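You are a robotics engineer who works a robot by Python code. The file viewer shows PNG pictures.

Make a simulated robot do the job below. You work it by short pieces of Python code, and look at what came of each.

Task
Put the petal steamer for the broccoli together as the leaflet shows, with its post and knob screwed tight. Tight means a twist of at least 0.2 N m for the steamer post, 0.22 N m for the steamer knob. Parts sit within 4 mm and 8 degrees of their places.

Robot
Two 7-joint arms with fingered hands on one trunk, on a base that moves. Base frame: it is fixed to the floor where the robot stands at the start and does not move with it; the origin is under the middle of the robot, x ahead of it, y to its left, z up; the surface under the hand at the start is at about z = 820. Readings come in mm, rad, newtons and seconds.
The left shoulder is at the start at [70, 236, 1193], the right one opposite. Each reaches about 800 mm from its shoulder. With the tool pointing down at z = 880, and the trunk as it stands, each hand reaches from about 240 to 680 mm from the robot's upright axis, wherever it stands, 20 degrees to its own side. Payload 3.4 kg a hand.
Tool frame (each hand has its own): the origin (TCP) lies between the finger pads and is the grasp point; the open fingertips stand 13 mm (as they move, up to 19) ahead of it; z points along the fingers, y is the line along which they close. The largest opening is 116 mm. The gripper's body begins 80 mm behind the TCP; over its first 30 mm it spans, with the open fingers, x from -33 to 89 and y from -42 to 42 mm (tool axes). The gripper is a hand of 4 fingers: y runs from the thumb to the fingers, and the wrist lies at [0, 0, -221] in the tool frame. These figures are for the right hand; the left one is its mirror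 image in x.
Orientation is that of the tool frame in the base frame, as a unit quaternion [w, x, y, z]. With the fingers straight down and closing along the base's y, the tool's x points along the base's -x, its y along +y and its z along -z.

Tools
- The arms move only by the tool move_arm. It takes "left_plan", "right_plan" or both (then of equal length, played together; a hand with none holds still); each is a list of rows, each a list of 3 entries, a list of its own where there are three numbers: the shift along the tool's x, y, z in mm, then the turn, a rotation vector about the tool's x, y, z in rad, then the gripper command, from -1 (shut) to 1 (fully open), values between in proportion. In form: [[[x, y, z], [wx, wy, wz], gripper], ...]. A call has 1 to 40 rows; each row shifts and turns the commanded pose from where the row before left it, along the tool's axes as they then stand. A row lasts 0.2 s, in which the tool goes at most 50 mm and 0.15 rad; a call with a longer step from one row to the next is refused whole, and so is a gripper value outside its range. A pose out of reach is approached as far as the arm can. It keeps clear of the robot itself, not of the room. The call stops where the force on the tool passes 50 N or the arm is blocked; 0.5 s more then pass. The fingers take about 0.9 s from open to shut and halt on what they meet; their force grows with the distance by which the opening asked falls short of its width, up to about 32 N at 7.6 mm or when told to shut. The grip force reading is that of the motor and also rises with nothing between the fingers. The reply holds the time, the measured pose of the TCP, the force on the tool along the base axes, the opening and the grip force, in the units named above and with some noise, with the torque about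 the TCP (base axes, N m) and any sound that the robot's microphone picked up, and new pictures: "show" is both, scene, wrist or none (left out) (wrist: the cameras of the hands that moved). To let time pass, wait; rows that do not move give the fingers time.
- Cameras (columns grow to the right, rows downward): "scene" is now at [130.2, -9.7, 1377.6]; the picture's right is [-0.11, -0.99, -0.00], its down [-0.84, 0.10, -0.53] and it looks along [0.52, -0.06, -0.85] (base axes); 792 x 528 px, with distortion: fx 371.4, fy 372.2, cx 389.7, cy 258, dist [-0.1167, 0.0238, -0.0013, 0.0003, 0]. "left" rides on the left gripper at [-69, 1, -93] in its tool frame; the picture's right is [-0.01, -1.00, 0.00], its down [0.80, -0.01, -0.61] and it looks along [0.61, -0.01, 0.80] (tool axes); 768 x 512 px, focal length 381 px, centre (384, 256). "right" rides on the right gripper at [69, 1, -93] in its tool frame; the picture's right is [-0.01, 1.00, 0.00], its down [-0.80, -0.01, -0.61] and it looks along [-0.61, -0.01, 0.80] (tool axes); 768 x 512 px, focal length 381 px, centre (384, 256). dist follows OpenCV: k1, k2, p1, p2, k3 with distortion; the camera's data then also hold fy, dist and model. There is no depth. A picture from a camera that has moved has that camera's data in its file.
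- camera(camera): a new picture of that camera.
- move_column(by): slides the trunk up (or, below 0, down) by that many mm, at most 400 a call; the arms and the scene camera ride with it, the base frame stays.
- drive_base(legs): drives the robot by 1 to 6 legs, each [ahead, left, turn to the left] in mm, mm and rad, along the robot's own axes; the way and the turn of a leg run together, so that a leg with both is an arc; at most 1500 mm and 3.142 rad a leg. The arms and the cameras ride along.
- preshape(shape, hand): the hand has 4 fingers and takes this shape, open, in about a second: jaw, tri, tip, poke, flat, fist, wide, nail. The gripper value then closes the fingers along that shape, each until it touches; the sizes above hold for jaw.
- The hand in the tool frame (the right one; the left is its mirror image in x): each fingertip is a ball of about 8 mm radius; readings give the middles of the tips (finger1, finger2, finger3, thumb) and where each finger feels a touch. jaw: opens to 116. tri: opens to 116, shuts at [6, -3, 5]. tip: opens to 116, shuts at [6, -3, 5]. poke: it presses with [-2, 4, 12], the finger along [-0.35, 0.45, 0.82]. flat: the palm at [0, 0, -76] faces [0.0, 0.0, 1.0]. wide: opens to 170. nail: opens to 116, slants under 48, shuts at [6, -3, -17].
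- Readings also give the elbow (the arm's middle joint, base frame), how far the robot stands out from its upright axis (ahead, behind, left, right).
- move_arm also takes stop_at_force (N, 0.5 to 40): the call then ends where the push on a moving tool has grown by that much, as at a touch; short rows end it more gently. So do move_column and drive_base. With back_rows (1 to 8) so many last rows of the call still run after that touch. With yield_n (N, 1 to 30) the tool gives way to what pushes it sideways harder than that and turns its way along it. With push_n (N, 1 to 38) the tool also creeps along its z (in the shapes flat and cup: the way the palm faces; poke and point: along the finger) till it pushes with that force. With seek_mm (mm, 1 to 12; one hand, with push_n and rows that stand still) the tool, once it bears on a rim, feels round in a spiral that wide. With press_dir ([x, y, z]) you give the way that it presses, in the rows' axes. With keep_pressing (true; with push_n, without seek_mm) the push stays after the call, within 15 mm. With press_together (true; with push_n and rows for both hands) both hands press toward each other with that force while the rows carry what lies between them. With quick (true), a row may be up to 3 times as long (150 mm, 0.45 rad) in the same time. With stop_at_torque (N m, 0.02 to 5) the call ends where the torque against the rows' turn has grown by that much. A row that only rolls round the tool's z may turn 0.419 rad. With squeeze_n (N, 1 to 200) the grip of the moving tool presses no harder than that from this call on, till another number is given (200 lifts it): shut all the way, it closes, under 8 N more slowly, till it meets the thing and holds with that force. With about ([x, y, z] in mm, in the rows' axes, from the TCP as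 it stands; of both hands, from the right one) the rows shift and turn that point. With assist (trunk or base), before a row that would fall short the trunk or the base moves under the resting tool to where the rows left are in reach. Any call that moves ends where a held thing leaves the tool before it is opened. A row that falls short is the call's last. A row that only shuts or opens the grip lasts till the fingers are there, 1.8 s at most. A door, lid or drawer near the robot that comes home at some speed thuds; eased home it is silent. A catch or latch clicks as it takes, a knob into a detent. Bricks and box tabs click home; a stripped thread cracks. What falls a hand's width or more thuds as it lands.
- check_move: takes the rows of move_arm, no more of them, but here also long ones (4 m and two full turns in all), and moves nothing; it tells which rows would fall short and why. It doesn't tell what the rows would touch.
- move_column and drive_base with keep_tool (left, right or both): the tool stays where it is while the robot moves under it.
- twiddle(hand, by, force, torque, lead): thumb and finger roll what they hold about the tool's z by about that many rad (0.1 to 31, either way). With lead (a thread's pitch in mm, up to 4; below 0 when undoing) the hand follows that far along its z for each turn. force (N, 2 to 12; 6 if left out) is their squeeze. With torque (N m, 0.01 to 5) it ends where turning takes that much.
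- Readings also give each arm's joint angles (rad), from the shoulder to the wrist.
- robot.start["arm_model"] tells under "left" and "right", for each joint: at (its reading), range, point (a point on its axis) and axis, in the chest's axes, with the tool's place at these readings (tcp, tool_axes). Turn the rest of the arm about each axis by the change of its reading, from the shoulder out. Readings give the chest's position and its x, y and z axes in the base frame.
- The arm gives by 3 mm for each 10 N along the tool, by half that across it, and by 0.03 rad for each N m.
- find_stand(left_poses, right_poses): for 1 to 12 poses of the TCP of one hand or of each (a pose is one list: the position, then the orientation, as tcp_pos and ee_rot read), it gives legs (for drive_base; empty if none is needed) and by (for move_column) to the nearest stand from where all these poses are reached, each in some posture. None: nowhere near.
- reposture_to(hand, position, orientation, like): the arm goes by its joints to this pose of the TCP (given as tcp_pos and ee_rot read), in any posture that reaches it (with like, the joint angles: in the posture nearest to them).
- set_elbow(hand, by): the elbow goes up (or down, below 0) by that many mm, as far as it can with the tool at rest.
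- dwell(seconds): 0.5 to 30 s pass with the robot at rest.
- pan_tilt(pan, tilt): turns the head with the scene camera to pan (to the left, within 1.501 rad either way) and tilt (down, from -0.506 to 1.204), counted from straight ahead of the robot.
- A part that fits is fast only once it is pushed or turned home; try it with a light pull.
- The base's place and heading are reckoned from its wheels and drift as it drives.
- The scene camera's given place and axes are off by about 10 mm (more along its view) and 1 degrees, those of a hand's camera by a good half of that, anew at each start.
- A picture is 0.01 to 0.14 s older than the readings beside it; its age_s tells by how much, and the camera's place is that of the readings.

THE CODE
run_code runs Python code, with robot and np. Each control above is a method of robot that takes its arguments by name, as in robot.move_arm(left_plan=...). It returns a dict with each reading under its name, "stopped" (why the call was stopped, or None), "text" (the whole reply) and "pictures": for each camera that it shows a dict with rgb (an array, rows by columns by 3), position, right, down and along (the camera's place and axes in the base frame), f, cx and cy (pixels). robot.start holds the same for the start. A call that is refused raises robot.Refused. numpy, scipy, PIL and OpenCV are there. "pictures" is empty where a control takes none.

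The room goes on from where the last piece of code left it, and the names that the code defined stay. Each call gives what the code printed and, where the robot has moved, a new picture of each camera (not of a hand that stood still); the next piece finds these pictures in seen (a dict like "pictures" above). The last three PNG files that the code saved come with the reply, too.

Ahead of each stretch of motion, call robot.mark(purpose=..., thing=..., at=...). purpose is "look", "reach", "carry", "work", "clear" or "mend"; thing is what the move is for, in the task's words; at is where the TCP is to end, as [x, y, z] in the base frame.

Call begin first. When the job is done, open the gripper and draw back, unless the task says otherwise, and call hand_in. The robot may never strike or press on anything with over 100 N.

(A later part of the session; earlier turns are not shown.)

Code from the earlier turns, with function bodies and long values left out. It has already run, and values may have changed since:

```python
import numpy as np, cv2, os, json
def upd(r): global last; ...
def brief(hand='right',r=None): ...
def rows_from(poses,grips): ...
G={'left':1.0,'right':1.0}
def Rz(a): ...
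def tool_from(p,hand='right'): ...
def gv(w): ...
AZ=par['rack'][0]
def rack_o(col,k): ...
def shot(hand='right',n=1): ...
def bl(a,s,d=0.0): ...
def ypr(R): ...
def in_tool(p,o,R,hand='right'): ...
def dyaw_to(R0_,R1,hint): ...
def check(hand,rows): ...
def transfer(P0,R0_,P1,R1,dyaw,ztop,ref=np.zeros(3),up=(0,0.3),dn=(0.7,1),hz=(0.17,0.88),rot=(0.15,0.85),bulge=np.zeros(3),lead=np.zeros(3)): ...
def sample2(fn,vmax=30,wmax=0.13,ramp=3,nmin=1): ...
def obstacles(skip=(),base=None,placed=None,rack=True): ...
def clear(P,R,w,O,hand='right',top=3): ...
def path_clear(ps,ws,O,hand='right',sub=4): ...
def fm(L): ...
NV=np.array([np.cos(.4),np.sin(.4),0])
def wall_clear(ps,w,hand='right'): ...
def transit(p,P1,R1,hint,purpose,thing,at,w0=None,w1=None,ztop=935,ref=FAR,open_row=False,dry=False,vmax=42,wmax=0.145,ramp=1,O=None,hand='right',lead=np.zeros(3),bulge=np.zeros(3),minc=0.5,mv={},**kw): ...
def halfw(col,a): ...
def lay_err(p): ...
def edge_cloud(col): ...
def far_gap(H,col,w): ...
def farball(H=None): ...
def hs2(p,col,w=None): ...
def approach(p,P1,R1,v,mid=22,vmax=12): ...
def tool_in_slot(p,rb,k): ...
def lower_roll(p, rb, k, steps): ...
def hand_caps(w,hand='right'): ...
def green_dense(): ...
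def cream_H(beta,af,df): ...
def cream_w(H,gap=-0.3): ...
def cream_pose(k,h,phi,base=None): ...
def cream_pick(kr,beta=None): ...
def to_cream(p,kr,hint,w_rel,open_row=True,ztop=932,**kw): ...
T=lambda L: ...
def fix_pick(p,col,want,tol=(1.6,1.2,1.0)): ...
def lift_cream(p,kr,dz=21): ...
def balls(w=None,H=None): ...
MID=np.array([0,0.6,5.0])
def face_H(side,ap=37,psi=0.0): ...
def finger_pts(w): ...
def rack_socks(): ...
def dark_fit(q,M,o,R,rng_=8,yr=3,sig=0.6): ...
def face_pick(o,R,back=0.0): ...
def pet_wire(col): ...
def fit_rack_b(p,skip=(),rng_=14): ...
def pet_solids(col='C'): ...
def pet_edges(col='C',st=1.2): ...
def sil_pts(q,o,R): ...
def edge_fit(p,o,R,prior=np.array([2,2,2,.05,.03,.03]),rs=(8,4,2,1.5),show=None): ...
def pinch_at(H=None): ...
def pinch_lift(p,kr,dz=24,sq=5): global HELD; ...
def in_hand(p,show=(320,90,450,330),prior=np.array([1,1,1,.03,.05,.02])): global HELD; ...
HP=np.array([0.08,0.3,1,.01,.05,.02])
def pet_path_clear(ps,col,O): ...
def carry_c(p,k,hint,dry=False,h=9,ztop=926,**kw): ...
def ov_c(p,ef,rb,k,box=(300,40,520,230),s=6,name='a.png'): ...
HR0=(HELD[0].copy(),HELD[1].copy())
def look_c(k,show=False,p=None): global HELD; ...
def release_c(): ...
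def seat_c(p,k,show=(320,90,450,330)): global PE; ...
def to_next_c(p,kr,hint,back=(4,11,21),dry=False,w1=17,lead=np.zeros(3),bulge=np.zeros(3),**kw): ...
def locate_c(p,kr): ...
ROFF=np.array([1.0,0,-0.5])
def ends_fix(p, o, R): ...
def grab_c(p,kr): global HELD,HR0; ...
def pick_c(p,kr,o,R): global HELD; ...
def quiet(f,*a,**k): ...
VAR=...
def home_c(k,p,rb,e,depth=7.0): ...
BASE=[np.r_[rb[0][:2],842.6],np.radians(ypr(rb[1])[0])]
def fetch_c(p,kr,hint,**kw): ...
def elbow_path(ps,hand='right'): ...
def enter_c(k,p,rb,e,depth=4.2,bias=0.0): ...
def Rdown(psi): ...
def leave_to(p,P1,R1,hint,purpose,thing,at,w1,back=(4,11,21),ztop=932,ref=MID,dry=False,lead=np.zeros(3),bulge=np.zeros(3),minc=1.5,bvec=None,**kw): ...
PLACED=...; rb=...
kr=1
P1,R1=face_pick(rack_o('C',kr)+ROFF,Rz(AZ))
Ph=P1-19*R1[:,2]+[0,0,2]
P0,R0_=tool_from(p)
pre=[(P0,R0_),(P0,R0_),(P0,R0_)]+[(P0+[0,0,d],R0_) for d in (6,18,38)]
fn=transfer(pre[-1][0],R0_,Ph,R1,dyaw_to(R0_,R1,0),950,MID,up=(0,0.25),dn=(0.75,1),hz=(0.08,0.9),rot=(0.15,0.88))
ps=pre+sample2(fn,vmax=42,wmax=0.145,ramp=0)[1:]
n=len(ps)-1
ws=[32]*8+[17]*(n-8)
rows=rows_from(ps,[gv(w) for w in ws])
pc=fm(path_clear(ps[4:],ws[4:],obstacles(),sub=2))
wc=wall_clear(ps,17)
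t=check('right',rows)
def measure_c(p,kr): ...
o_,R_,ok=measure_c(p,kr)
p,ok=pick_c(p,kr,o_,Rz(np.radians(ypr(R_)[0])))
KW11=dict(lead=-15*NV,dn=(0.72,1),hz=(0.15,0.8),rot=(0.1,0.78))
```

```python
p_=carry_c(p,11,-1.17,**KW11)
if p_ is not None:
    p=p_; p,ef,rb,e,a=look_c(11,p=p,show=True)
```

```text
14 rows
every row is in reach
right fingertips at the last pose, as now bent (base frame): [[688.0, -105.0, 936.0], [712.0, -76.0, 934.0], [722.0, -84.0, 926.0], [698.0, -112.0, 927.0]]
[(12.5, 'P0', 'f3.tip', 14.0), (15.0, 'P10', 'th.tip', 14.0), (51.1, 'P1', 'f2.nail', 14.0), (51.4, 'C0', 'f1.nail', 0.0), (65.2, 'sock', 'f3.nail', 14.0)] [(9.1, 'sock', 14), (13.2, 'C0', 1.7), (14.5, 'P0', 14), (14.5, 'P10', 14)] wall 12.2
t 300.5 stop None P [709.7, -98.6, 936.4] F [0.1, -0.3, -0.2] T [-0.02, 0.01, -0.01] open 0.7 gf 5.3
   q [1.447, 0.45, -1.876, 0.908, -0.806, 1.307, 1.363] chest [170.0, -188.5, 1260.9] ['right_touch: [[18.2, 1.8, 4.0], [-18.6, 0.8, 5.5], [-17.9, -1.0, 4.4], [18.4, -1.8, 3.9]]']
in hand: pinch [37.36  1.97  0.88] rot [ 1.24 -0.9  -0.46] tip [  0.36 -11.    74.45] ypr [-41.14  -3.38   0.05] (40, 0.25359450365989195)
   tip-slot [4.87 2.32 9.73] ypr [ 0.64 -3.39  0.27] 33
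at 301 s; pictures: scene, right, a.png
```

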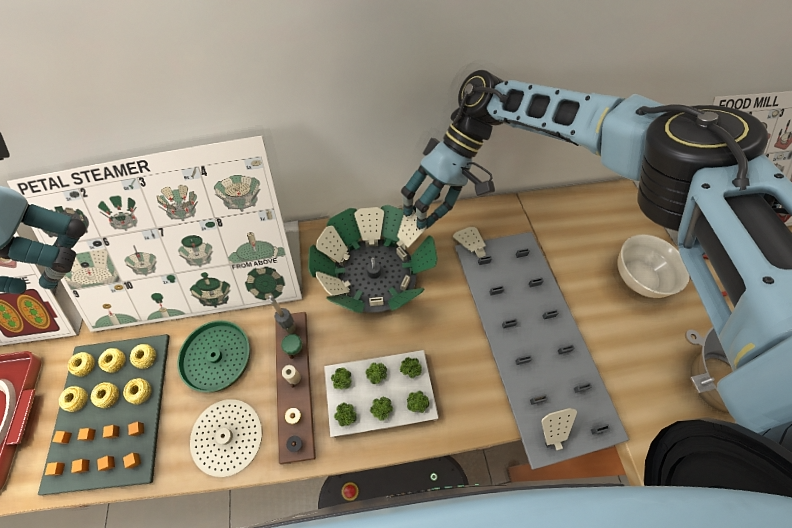

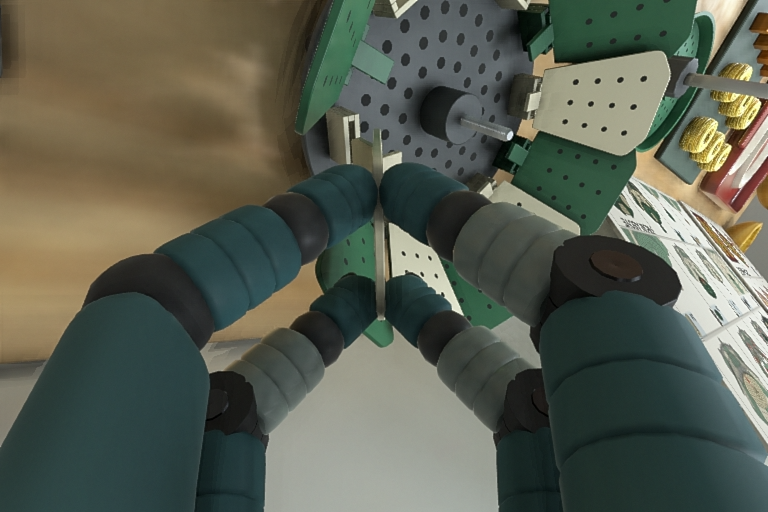

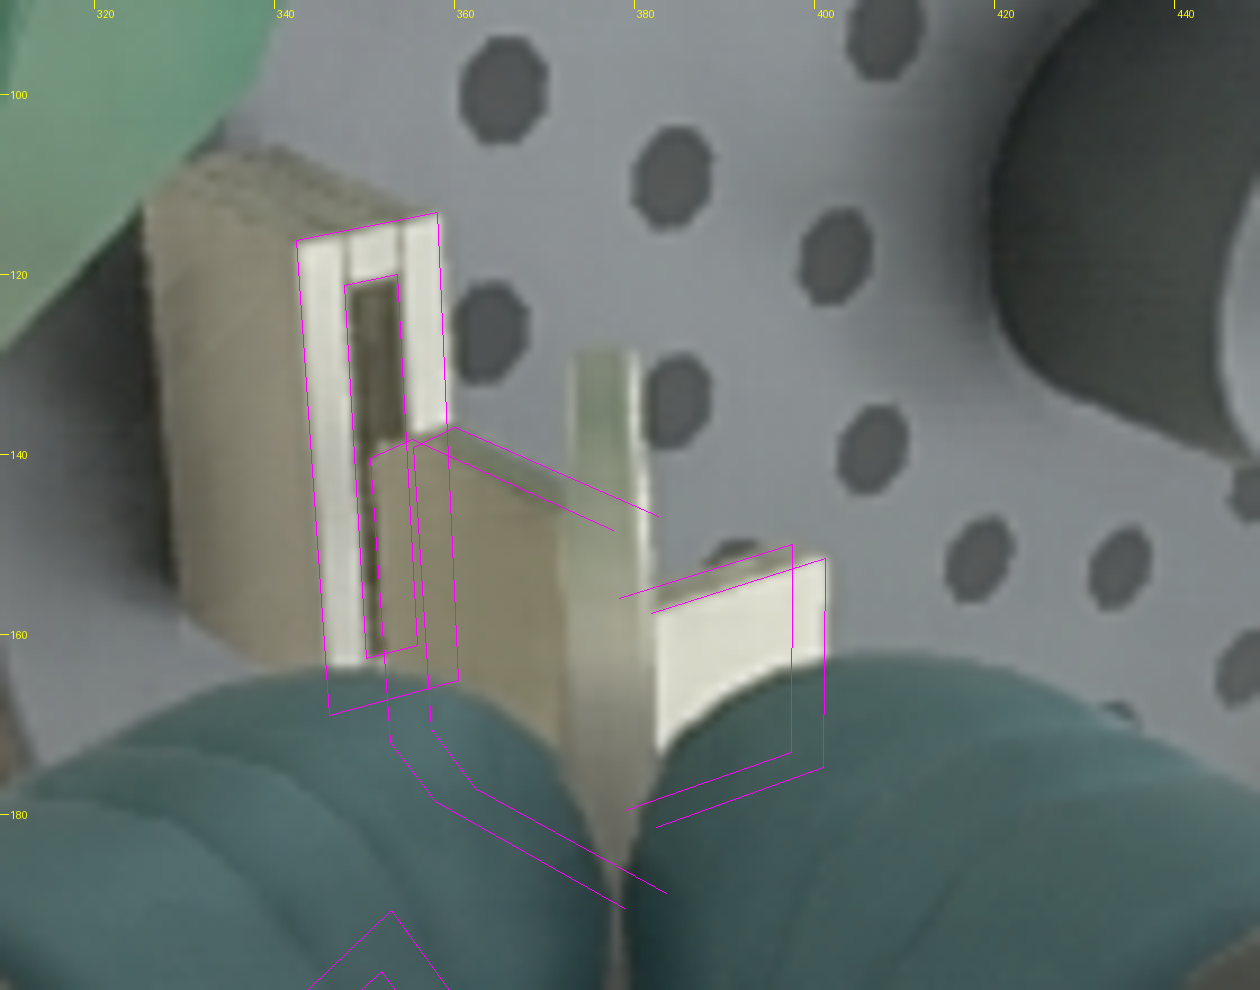

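```python
p,ef,rb,e,a=enter_c(11,p,rb,e,bias=0.2)
```

```text
in hand: pinch [37.33  1.96  0.99] rot [ 1.7  -0.61 -0.33] tip [ -0.08 -10.55  74.48] ypr [-41.    -3.05   0.44] (42, 0.17877603580868254)
   tip-slot [-1.13 -0.69  2.93] ypr [ 0.75 -3.12  0.76] 29
in hand: pinch [37.24  1.24  1.04] rot [ 1.5  -0.92  0.35] tip [ -0.17 -10.88  74.31] ypr [-40.33  -3.36   0.21] (48, 0.26974833338175963)
   tip-slot [-0.67 -0.93  2.97] ypr [ 1.42 -3.42  0.51] 30
in hand: pinch [37.29  1.43  0.96] rot [ 1.63 -0.32 -0.96] tip [ -0.89 -10.21  74.48] ypr [-41.75  -2.76   0.41] (49, 0.20818269533830616)
   tip-slot [0.8  0.39 2.58] ypr [ 0.1  -2.77  0.69] 31
t 303.6 stop None P [705.1, -96.0, 919.8] F [0.3, 0.2, -0.7] T [0.03, -0.03, 0.01] open 0.7 gf 4.9
   q [1.419, 0.449, -1.88, 0.913, -0.813, 1.276, 1.356] chest [170.1, -188.5, 1260.9] ['right_touch: [[18.5, 0.9, 4.1], [-19.2, 2.0, 5.1], [-19.1, -2.2, 5.7], [18.2, -2.6, 3.6]]']
in hand: pinch [37.27  0.94  0.98] rot [ 1.2  -0.14 -0.91] tip [-0.88 -9.98 74.49] ypr [-41.73  -2.55   0.07] (57, 0.21231460832822052)
   tip-slot [-0.74  0.19 -4.59] ypr [ 0.14 -2.6   0.32] 30
at 304 s; pictures: scene, right, a.png
```

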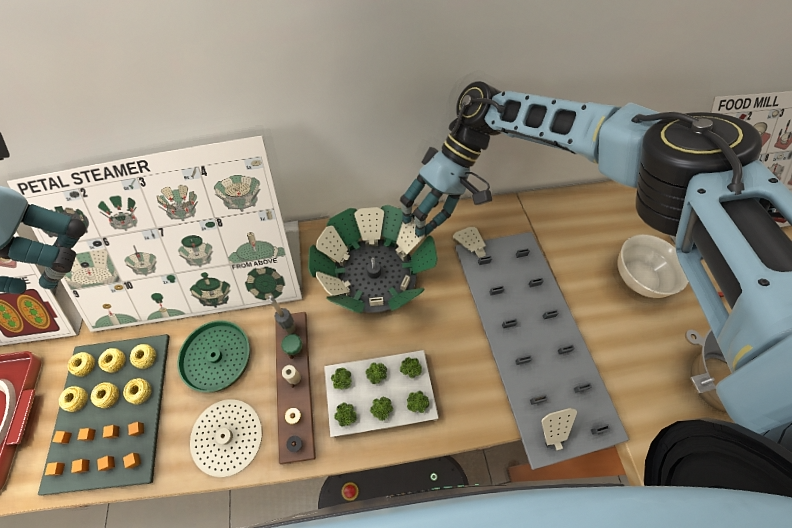

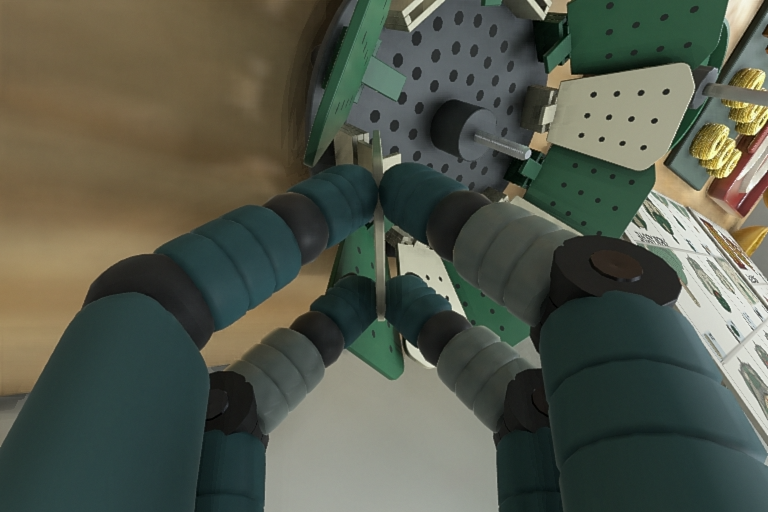

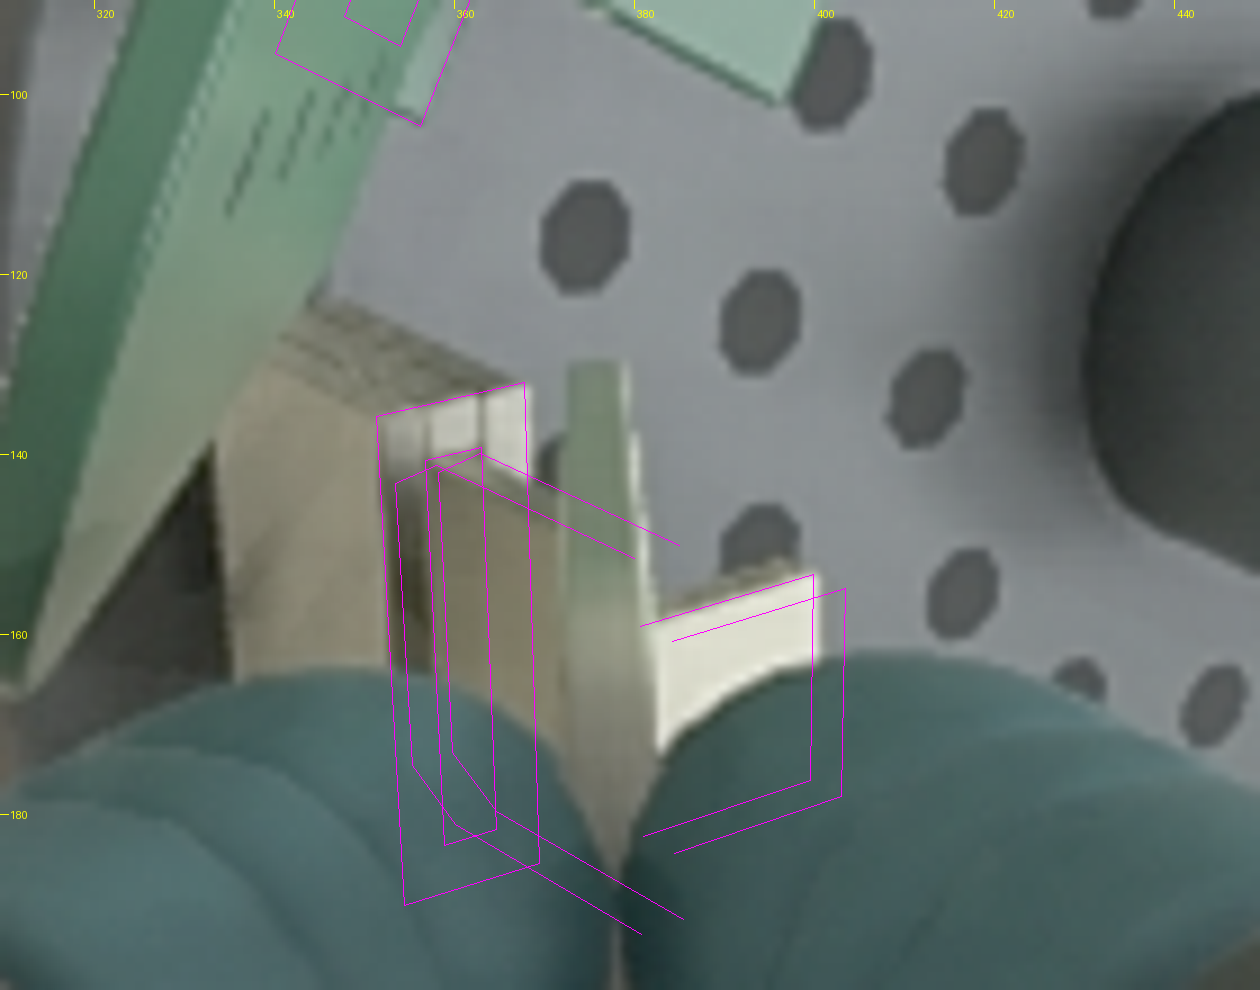

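```python
p,ef,rb,e=home_c(11,p,rb,e)
```

```text
t 305.1 stop None P [706.1, -97.5, 925.7] F [-0.5, 0.2, -0.1] T [0.0, 0.0, 0.0] open 11.7 gf 0.0
   q [1.428, 0.45, -1.876, 0.913, -0.813, 1.29, 1.358] chest [170.0, -188.6, 1260.9] []
seat [ -0.15  -0.13 -15.45] [ 1.72 -1.37  0.85] (67, 0.16416569718927915) [630.08 -33.48 842.9 ] [-11.87   0.15  -0.28]
at 305 s; pictures: scene, right, a.png
```

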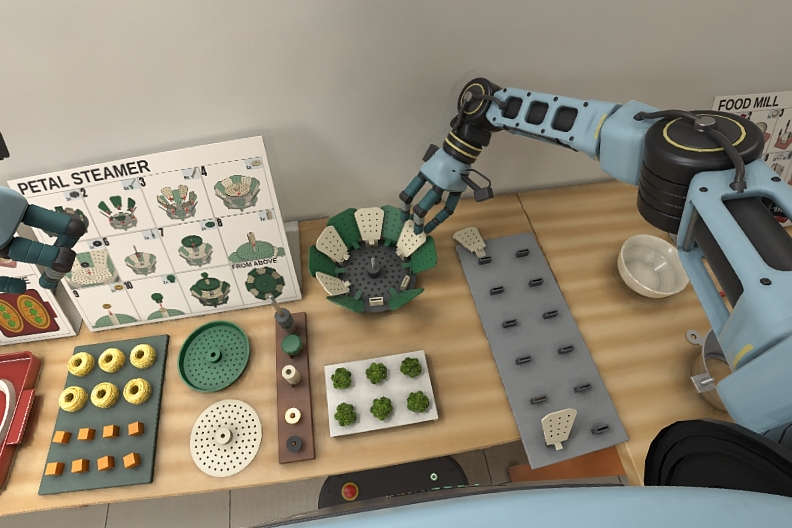

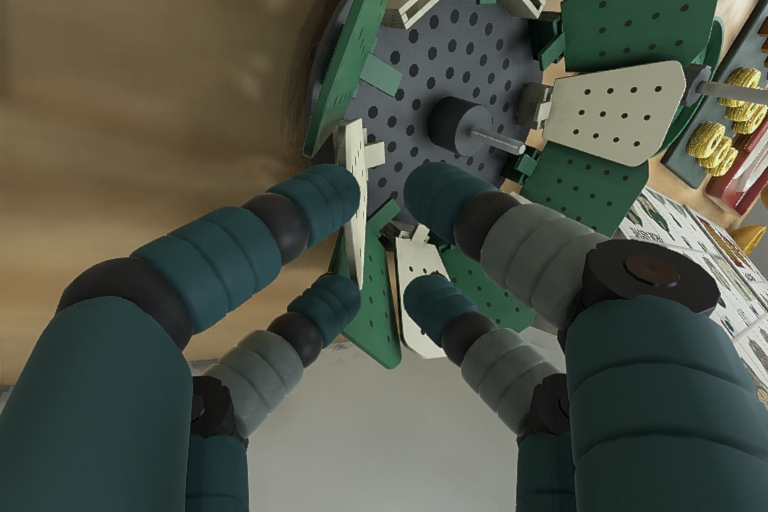

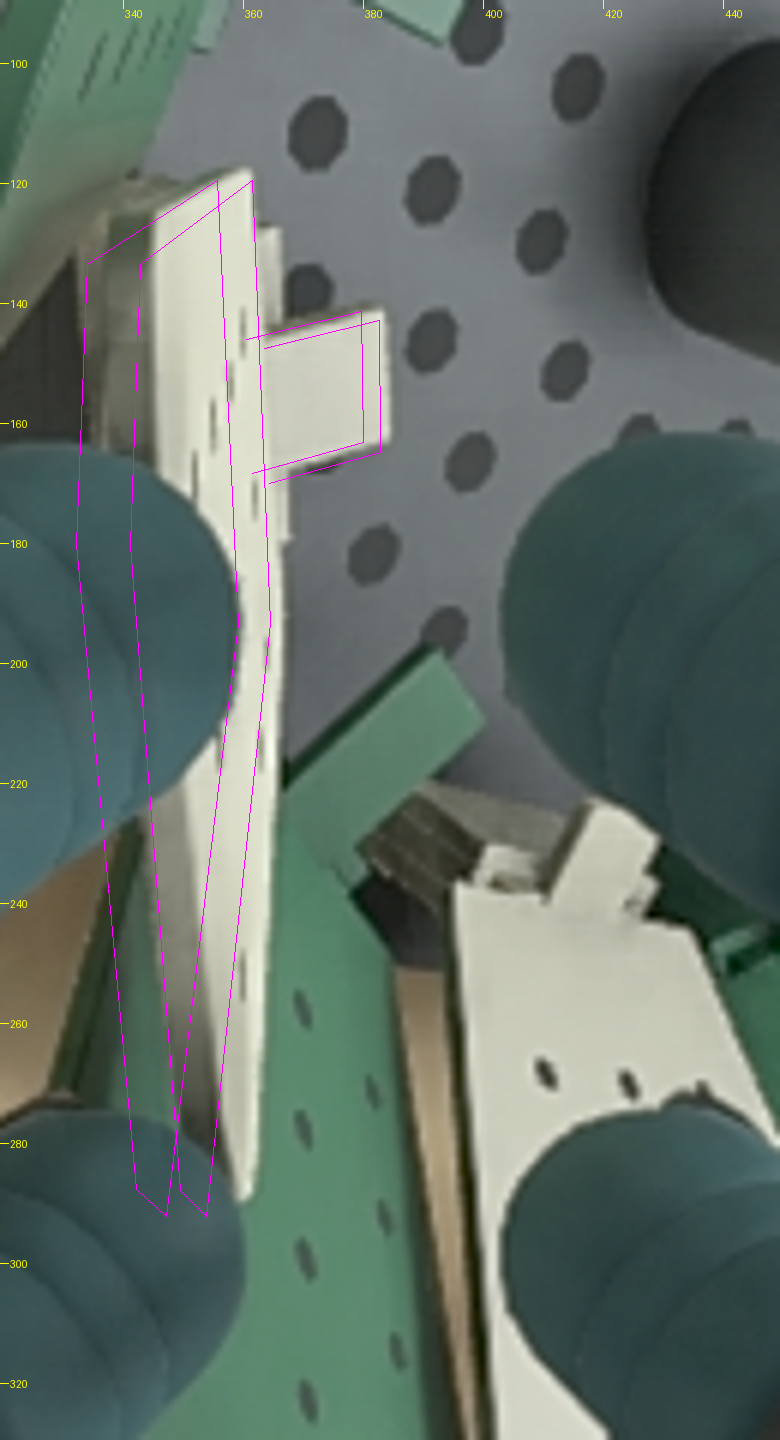

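```python
PLACED[11]='C'; BASE[0]=np.array([rb[0][0],rb[0][1],842.6]); BASE[1]=np.radians(ypr(rb[1])[0])
p,ok=fetch_c(p,0,1.17); print(ok)
if ok: carry_c(p,9,-2.22,dry=True,**VAR[2])
```

```text
14 rows [(11.3, 'C0', 'f3.tip', 11.0), (19.0, 'P10', 'f3.nail', 2.0), (21.4, 'P11', 'f3.nail', 1.5), (21.8, 'P0', 'f3.nail', 0.0), (59.5, 'P8', 'f2.nail', 3.5)] wall 6.1
every row is in reach
right fingertips at the last pose, as now bent (base frame): [[438.0, -379.0, 914.0], [422.0, -345.0, 914.0], [444.0, -334.0, 897.0], [459.0, -368.0, 899.0]]
False
at 305 s; pictures: scene
```

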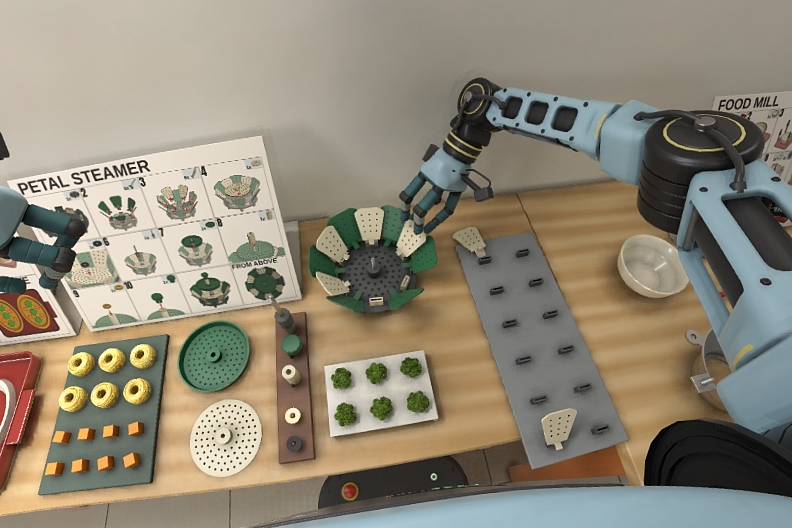

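```python
print(wall_clear([tool_from(p)],17))
for kw in [dict(lead=-20*NV,rot=(0.12,0.88)),dict(back=(4,10,17),lead=-20*NV,rot=(0.12,0.88))]:
    to_next_c(p,0,1.17,dry=True,**kw)
```

```text
11.7
14 rows [(11.3, 'C0', 'f3.tip', 11.0), (18.7, 'P10', 'f3.nail', 2.0), (20.1, 'P11', 'f3.nail', 1.5), (21.8, 'P0', 'f3.nail', 0.0), (57.3, 'P8', 'f2.nail', 3.5)] wall 6.1
every row is in reach
right fingertips at the last pose, as now bent (base frame): [[438.0, -379.0, 913.0], [422.0, -345.0, 914.0], [444.0, -334.0, 897.0], [458.0, -368.0, 899.0]]
14 rows [(11.3, 'C0', 'f3.tip', 11.0), (16.8, 'P11', 'f3.nail', 0.0), (17.4, 'P0', 'f3.nail', 0.0), (17.8, 'P10', 'th.nail', 0.5), (56.4, 'P8', 'f2.nail', 3.5)] wall 7.1
every row is in reach
right fingertips at the last pose, as now bent (base frame): [[438.0, -379.0, 914.0], [421.0, -344.0, 914.0], [444.0, -334.0, 897.0], [458.0, -368.0, 899.0]]
at 305 s; pictures: scene
```

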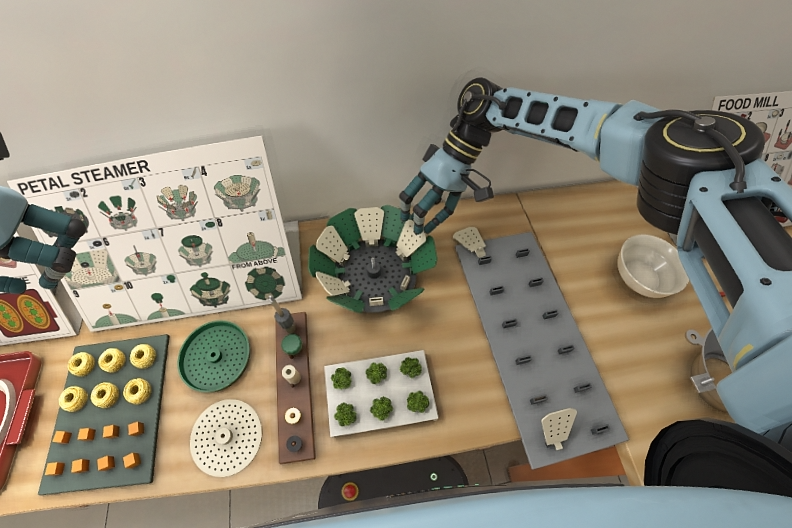

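```python
p,ok=fetch_c(p,0,1.17,back=(2,6,11),lead=-20*NV,rot=(0.12,0.88)); print(ok)
if ok: carry_c(p,9,-2.22,dry=True,**VAR[2])
```

```text
14 rows [(9.7, 'P11', 'f3.nail', 0.0), (11.0, 'P0', 'f3.nail', 0.0), (11.3, 'C0', 'f3.tip', 11.0), (13.5, 'P10', 'th.nail', 0.5), (55.1, 'P8', 'f2.nail', 3.5)] wall 8.7
t 309.2 stop None P [446.0, -355.0, 910.1] F [0.0, 0.2, 0.0] T [0.0, 0.01, -0.01] open 17.6 gf 0.1
   q [1.497, 1.223, -2.14, 2.243, -1.489, 1.422, 0.932] chest [166.9, -189.9, 1264.6] []
   ends fix [-3.35  0.94]
petal [ 1.72 -1.99  1.08] [24.63 -0.18 -0.57] (73, 0.23002575967758596) [57.94  2.89  1.01]
t 310.4 stop None P [434.8, -364.8, 895.4] F [0.2, -0.6, -0.5] T [0.01, 0.05, 0.02] open 17.6 gf 0.1
   q [1.459, 1.232, -2.168, 2.253, -1.545, 1.389, 0.944] chest [166.9, -190.0, 1264.6] []
   ends fix [-1.21  0.4 ]
pinch a,s,d [38.7   0.54 -1.87]
t 312.7 stop None P [434.0, -364.4, 919.6] F [0.4, 0.3, -1.2] T [0.01, 0.01, 0.0] open 1.0 gf 5.2
   q [1.501, 1.279, -2.136, 2.314, -1.513, 1.452, 0.963] chest [166.8, -190.0, 1264.6] ['right_touch: [[19.6, 1.8, 3.6], [-19.6, 0.5, 5.0], [-20.4, -2.1, 4.1], [18.5, -1.8, 4.6]]']
in hand: pinch [38.2   1.36  0.76] rot [ 0.55 -0.77 -0.42] tip [  0.51 -10.96  75.3 ] ypr [24.03 -3.34  0.22] (55, 0.31603814403685654)
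   ends fix [-1.29  0.41]
in hand: pinch [39.48  1.18  0.76] rot [ 0.7  -0.8  -0.63] tip [  0.02 -11.03  76.57] ypr [23.82 -3.37  0.39] (48, 0.22173007466618253)
True
20 rows
every row is in reach
right fingertips at the last pose, as now bent (base frame): [[593.0, -120.0, 939.0], [630.0, -126.0, 937.0], [628.0, -138.0, 929.0], [591.0, -132.0, 930.0]]
[(14.2, 'P10', 'f3.tip', 20.0), (15.8, 'P8', 'th.tip', 20.0), (53.0, 'P11', 'f2.nail', 20.0), (67.4, 'sock', 'f3.nail', 20.0), (91.2, 'stud', 'f2.nail', 20.0)] [(9.1, 'sock', 20), (14.5, 'P10', 20), (14.5, 'P8', 20), (40.2, 'P11', 20)] wall 173.3
every row is in reach
right fingertips at the last pose, as now bent (base frame): [[593.0, -119.0, 921.0], [630.0, -126.0, 919.0], [628.0, -138.0, 911.0], [591.0, -132.0, 912.0]]
at 313 s; pictures: scene, right, a.png
```

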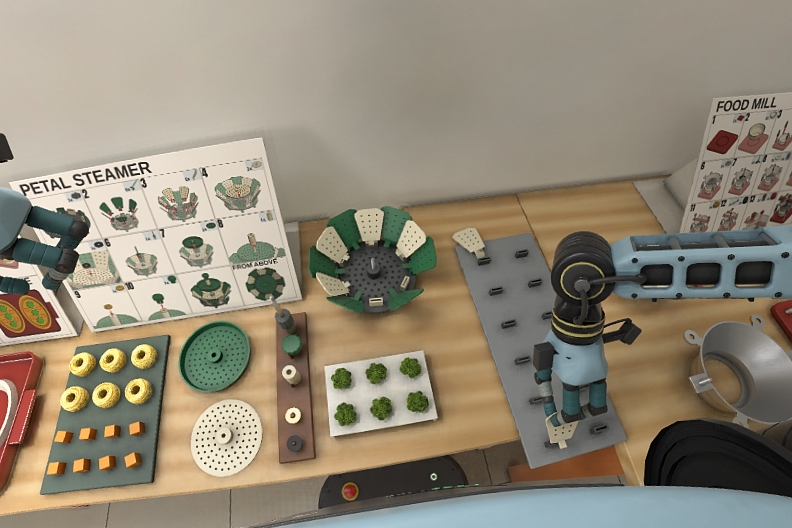

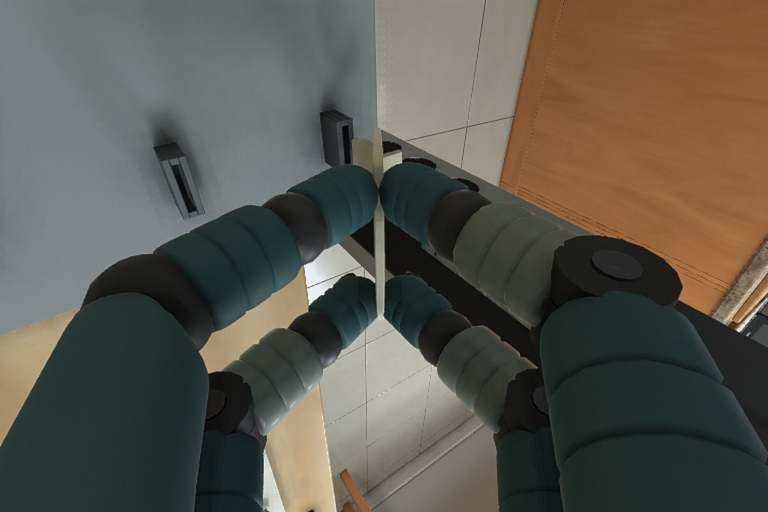

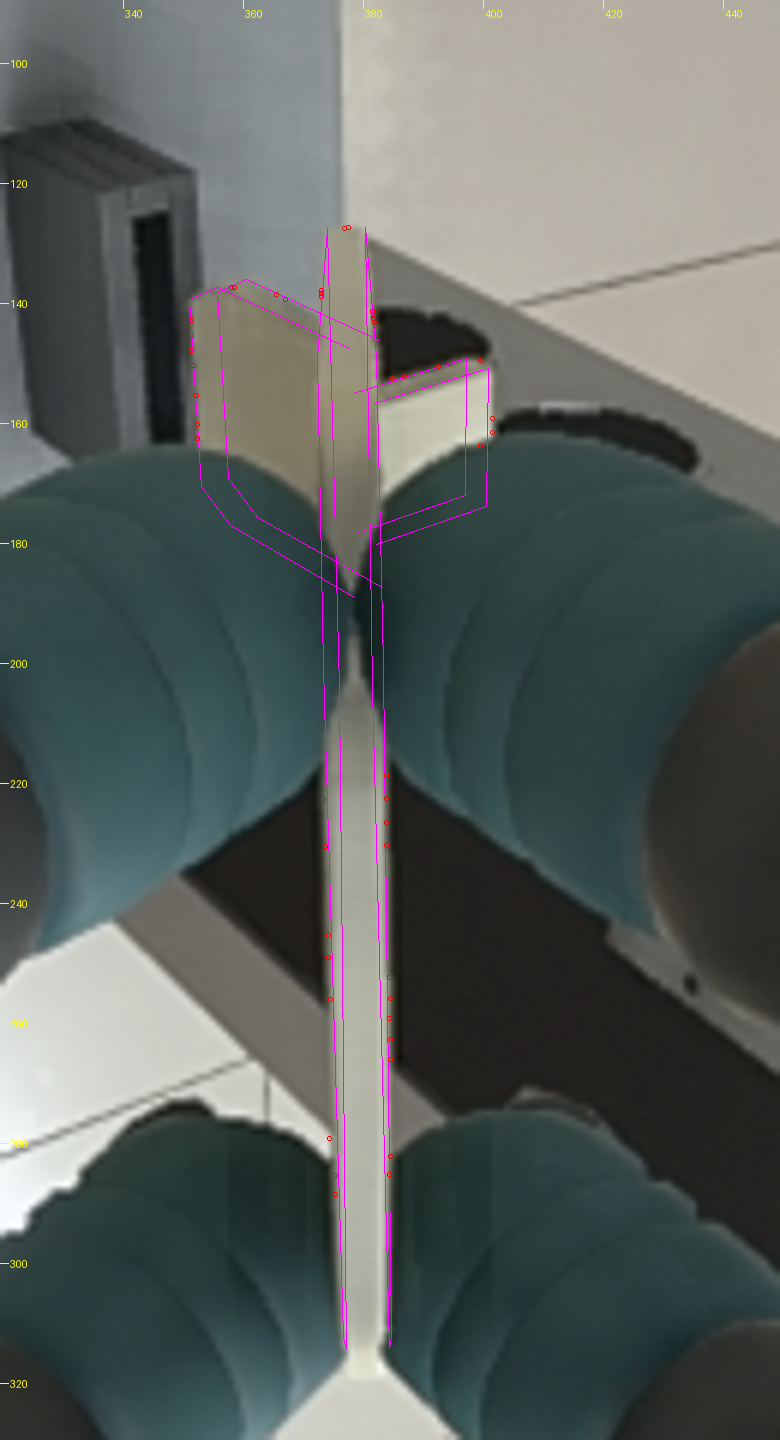

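```python
Rh=HR0[1]; HELD=(MID-Rh@bl(37.8,1.7,0.76),Rh); print(pinch_at()); ef=in_hand(p,prior=HP,show=None); HR0=(HELD[0].copy(),HELD[1].copy())
p_=carry_c(p,9,-2.22,**VAR[2])
if p_ is not None:
    p=p_; p,ef,rb,e,a=look_c(9,p=p,show=True)
```

```text
[37.8   1.7   0.76]
in hand: pinch [37.8   1.73  0.68] rot [ 0.57 -0.71 -0.62] tip [  0.75 -10.96  74.91] ypr [23.83 -3.28  0.26] (45, 0.2570850547907693)
20 rows
every row is in reach
right fingertips at the last pose, as now bent (base frame): [[594.0, -119.0, 937.0], [631.0, -125.0, 936.0], [629.0, -137.0, 927.0], [592.0, -131.0, 928.0]]
[(13.0, 'P10', 'f3.tip', 20.0), (15.0, 'P8', 'th.tip', 20.0), (51.7, 'P11', 'f2.nail', 20.0), (65.8, 'sock', 'f3.nail', 20.0), (89.9, 'stud', 'f2.nail', 20.0)] [(9.1, 'sock', 20), (14.5, 'P10', 20), (14.5, 'P8', 20), (40.2, 'P11', 20)] wall 173.0
t 318.4 stop None P [612.3, -130.3, 935.9] F [-0.5, -0.1, 0.0] T [0.02, -0.02, 0.03] open 1.1 gf 5.7
   q [0.222, 0.782, -0.55, 2.131, -2.203, 1.201, 2.936] chest [166.8, -189.6, 1264.5] ['right_touch: [[19.7, 0.2, 3.8], [-18.3, 1.3, 5.9], [-18.4, -1.5, 4.9], [18.0, -2.6, 4.3]]']
in hand: pinch [37.71  1.12  0.87] rot [ 0.68 -1.49  0.26] tip [  0.52 -11.74  74.66] ypr [-100.85   -3.85   -0.48] (40, 0.15497788950471778)
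   tip-slot [ 3.41 -0.46  9.2 ] ypr [ 1.   -3.86 -0.2 ] 32
at 318 s; pictures: scene, right, a.png
```

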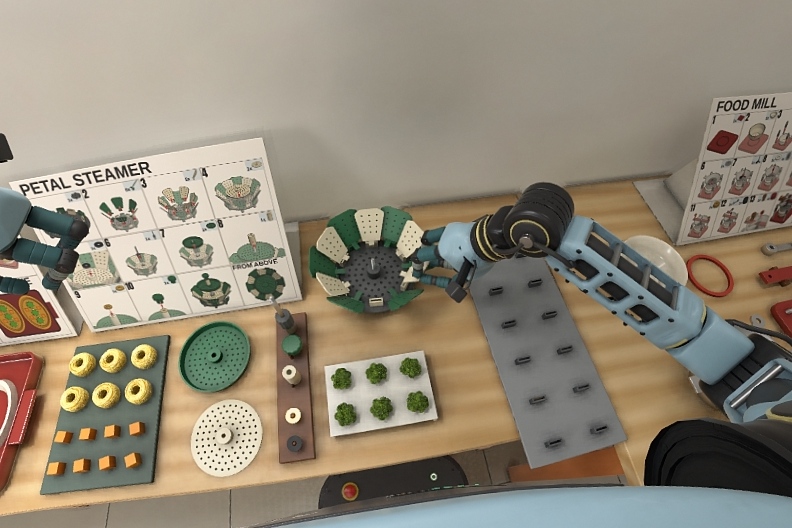

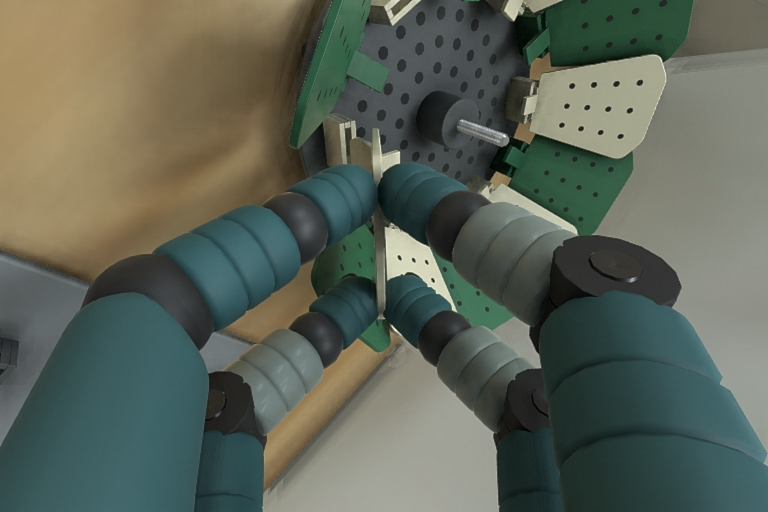

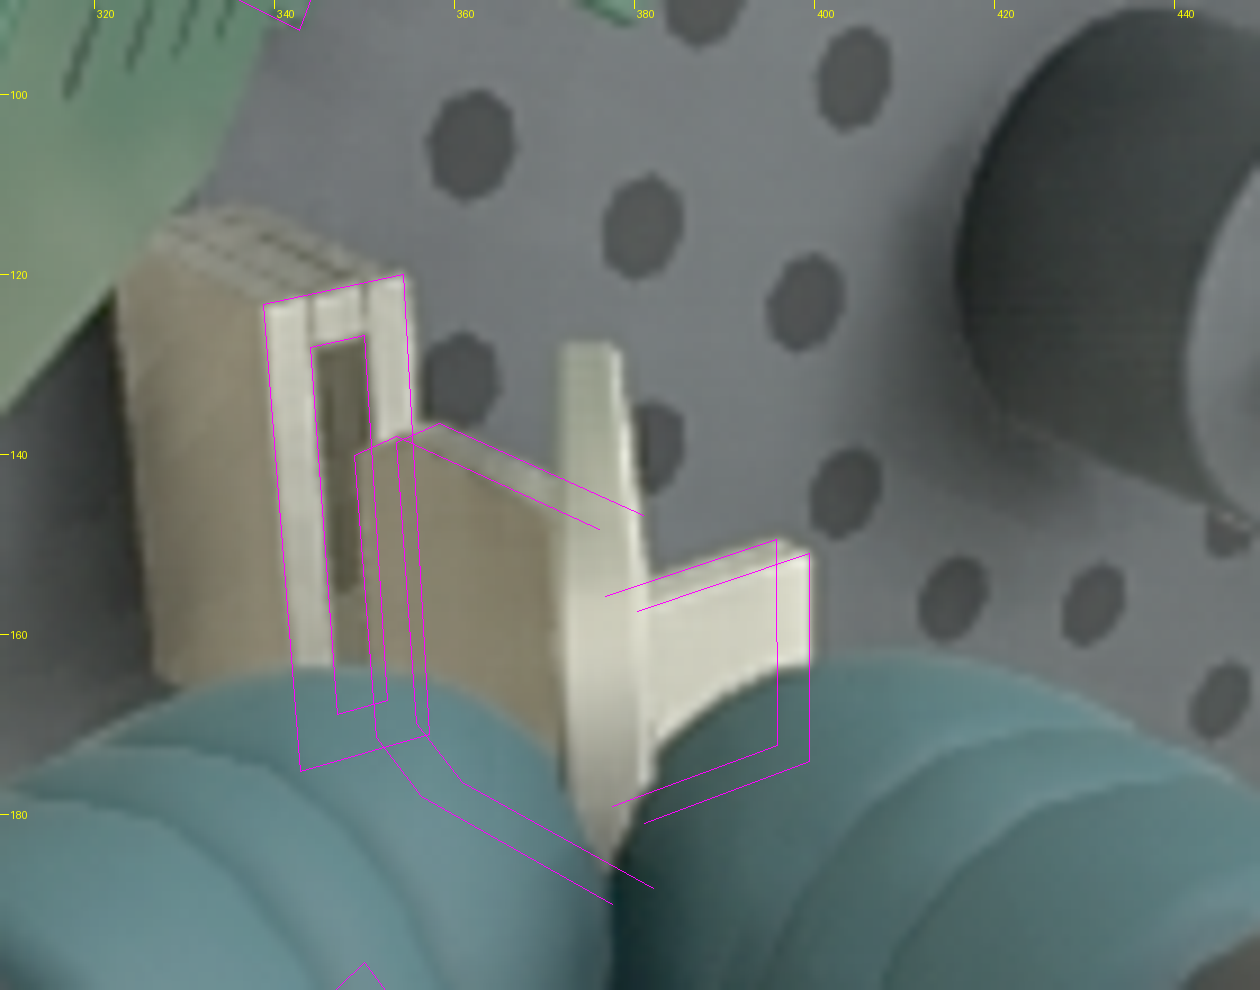

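```python
p,ef,rb,e,a=enter_c(9,p,rb,e,bias=0.2)
```

```text
in hand: pinch [37.77  1.39  0.84] rot [ 0.85 -1.49  0.13] tip [  0.53 -11.76  74.72] ypr [-100.97   -3.88   -0.2 ] (55, 0.18294273181529916)
   tip-slot [ 1.28 -0.79  1.03] ypr [ 0.87 -3.88  0.01] 31
t 320.9 stop None P [612.1, -125.9, 923.7] F [0.3, -0.4, 0.8] T [0.01, -0.03, -0.01] open 1.1 gf 4.8
   q [0.216, 0.763, -0.569, 2.098, -2.224, 1.18, 2.92] chest [166.8, -189.5, 1264.5] ['right_touch: [[18.5, -0.8, 4.0], [-18.7, 1.0, 5.5], [-18.1, -2.6, 5.1], [17.6, -1.7, 4.4]]']
in hand: pinch [37.72  1.5   0.79] rot [ 0.94 -2.    0.01] tip [  0.48 -12.44  74.56] ypr [-101.03   -4.4    -0.09] (54, 0.1681315901606252)
   tip-slot [ 0.85 -0.15 -2.8 ] ypr [ 0.76 -4.39  0.16] 31
at 321 s; pictures: scene, right, a.png
```

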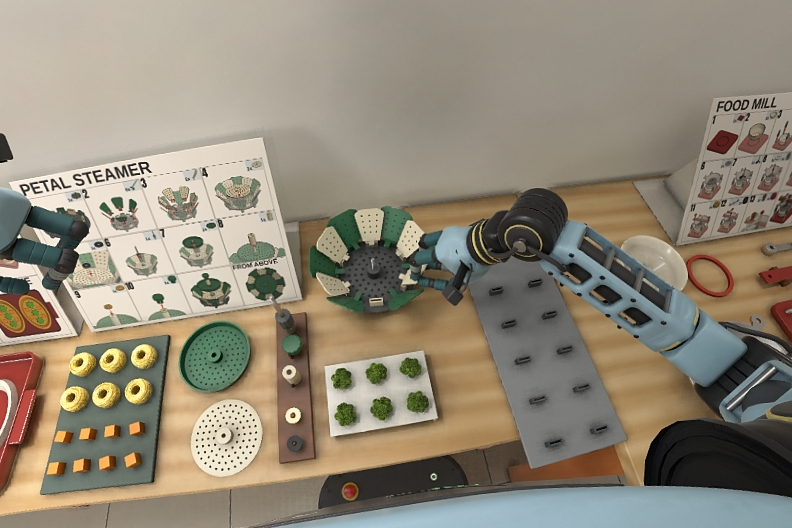

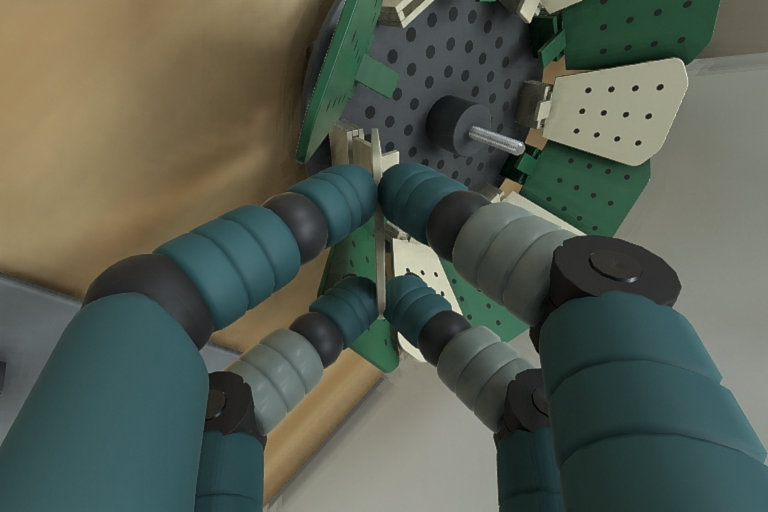

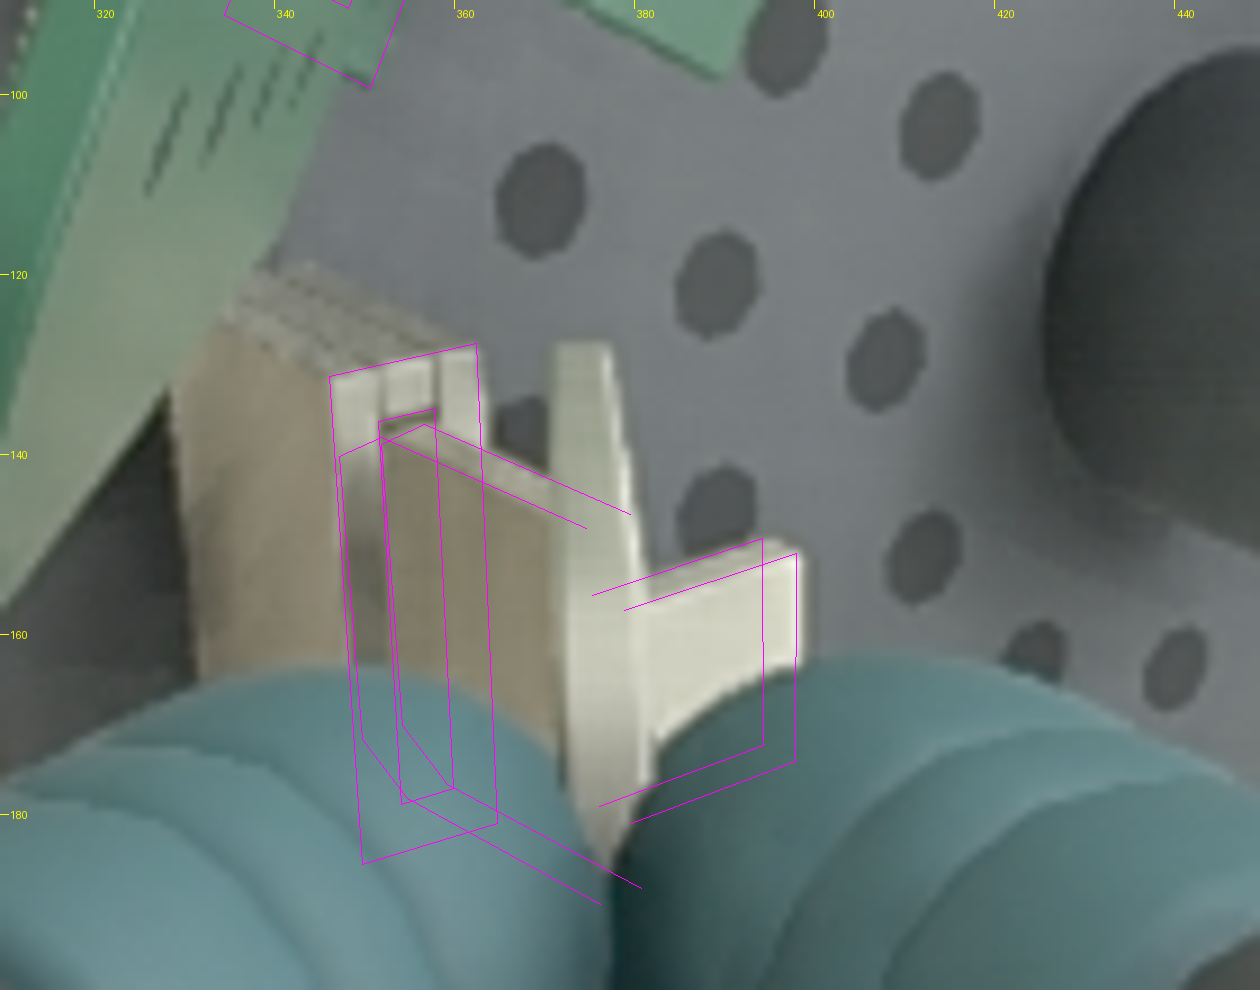

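```python
p,ef,rb,e=home_c(9,p,rb,e)
```

```text
t 322.4 stop None P [610.9, -129.1, 927.4] F [-0.1, 0.8, -1.0] T [-0.01, 0.04, -0.03] open 12.2 gf 0.0
   q [0.209, 0.775, -0.557, 2.115, -2.215, 1.185, 2.925] chest [166.8, -189.5, 1264.5] []
seat [ -0.44  -0.31 -15.54] [0.61 0.13 0.43] (57, 0.18645626001007995) [630.48 -33.15 842.77] [-11.85   0.17   0.07]
at 322 s; pictures: scene, right, a.png
```

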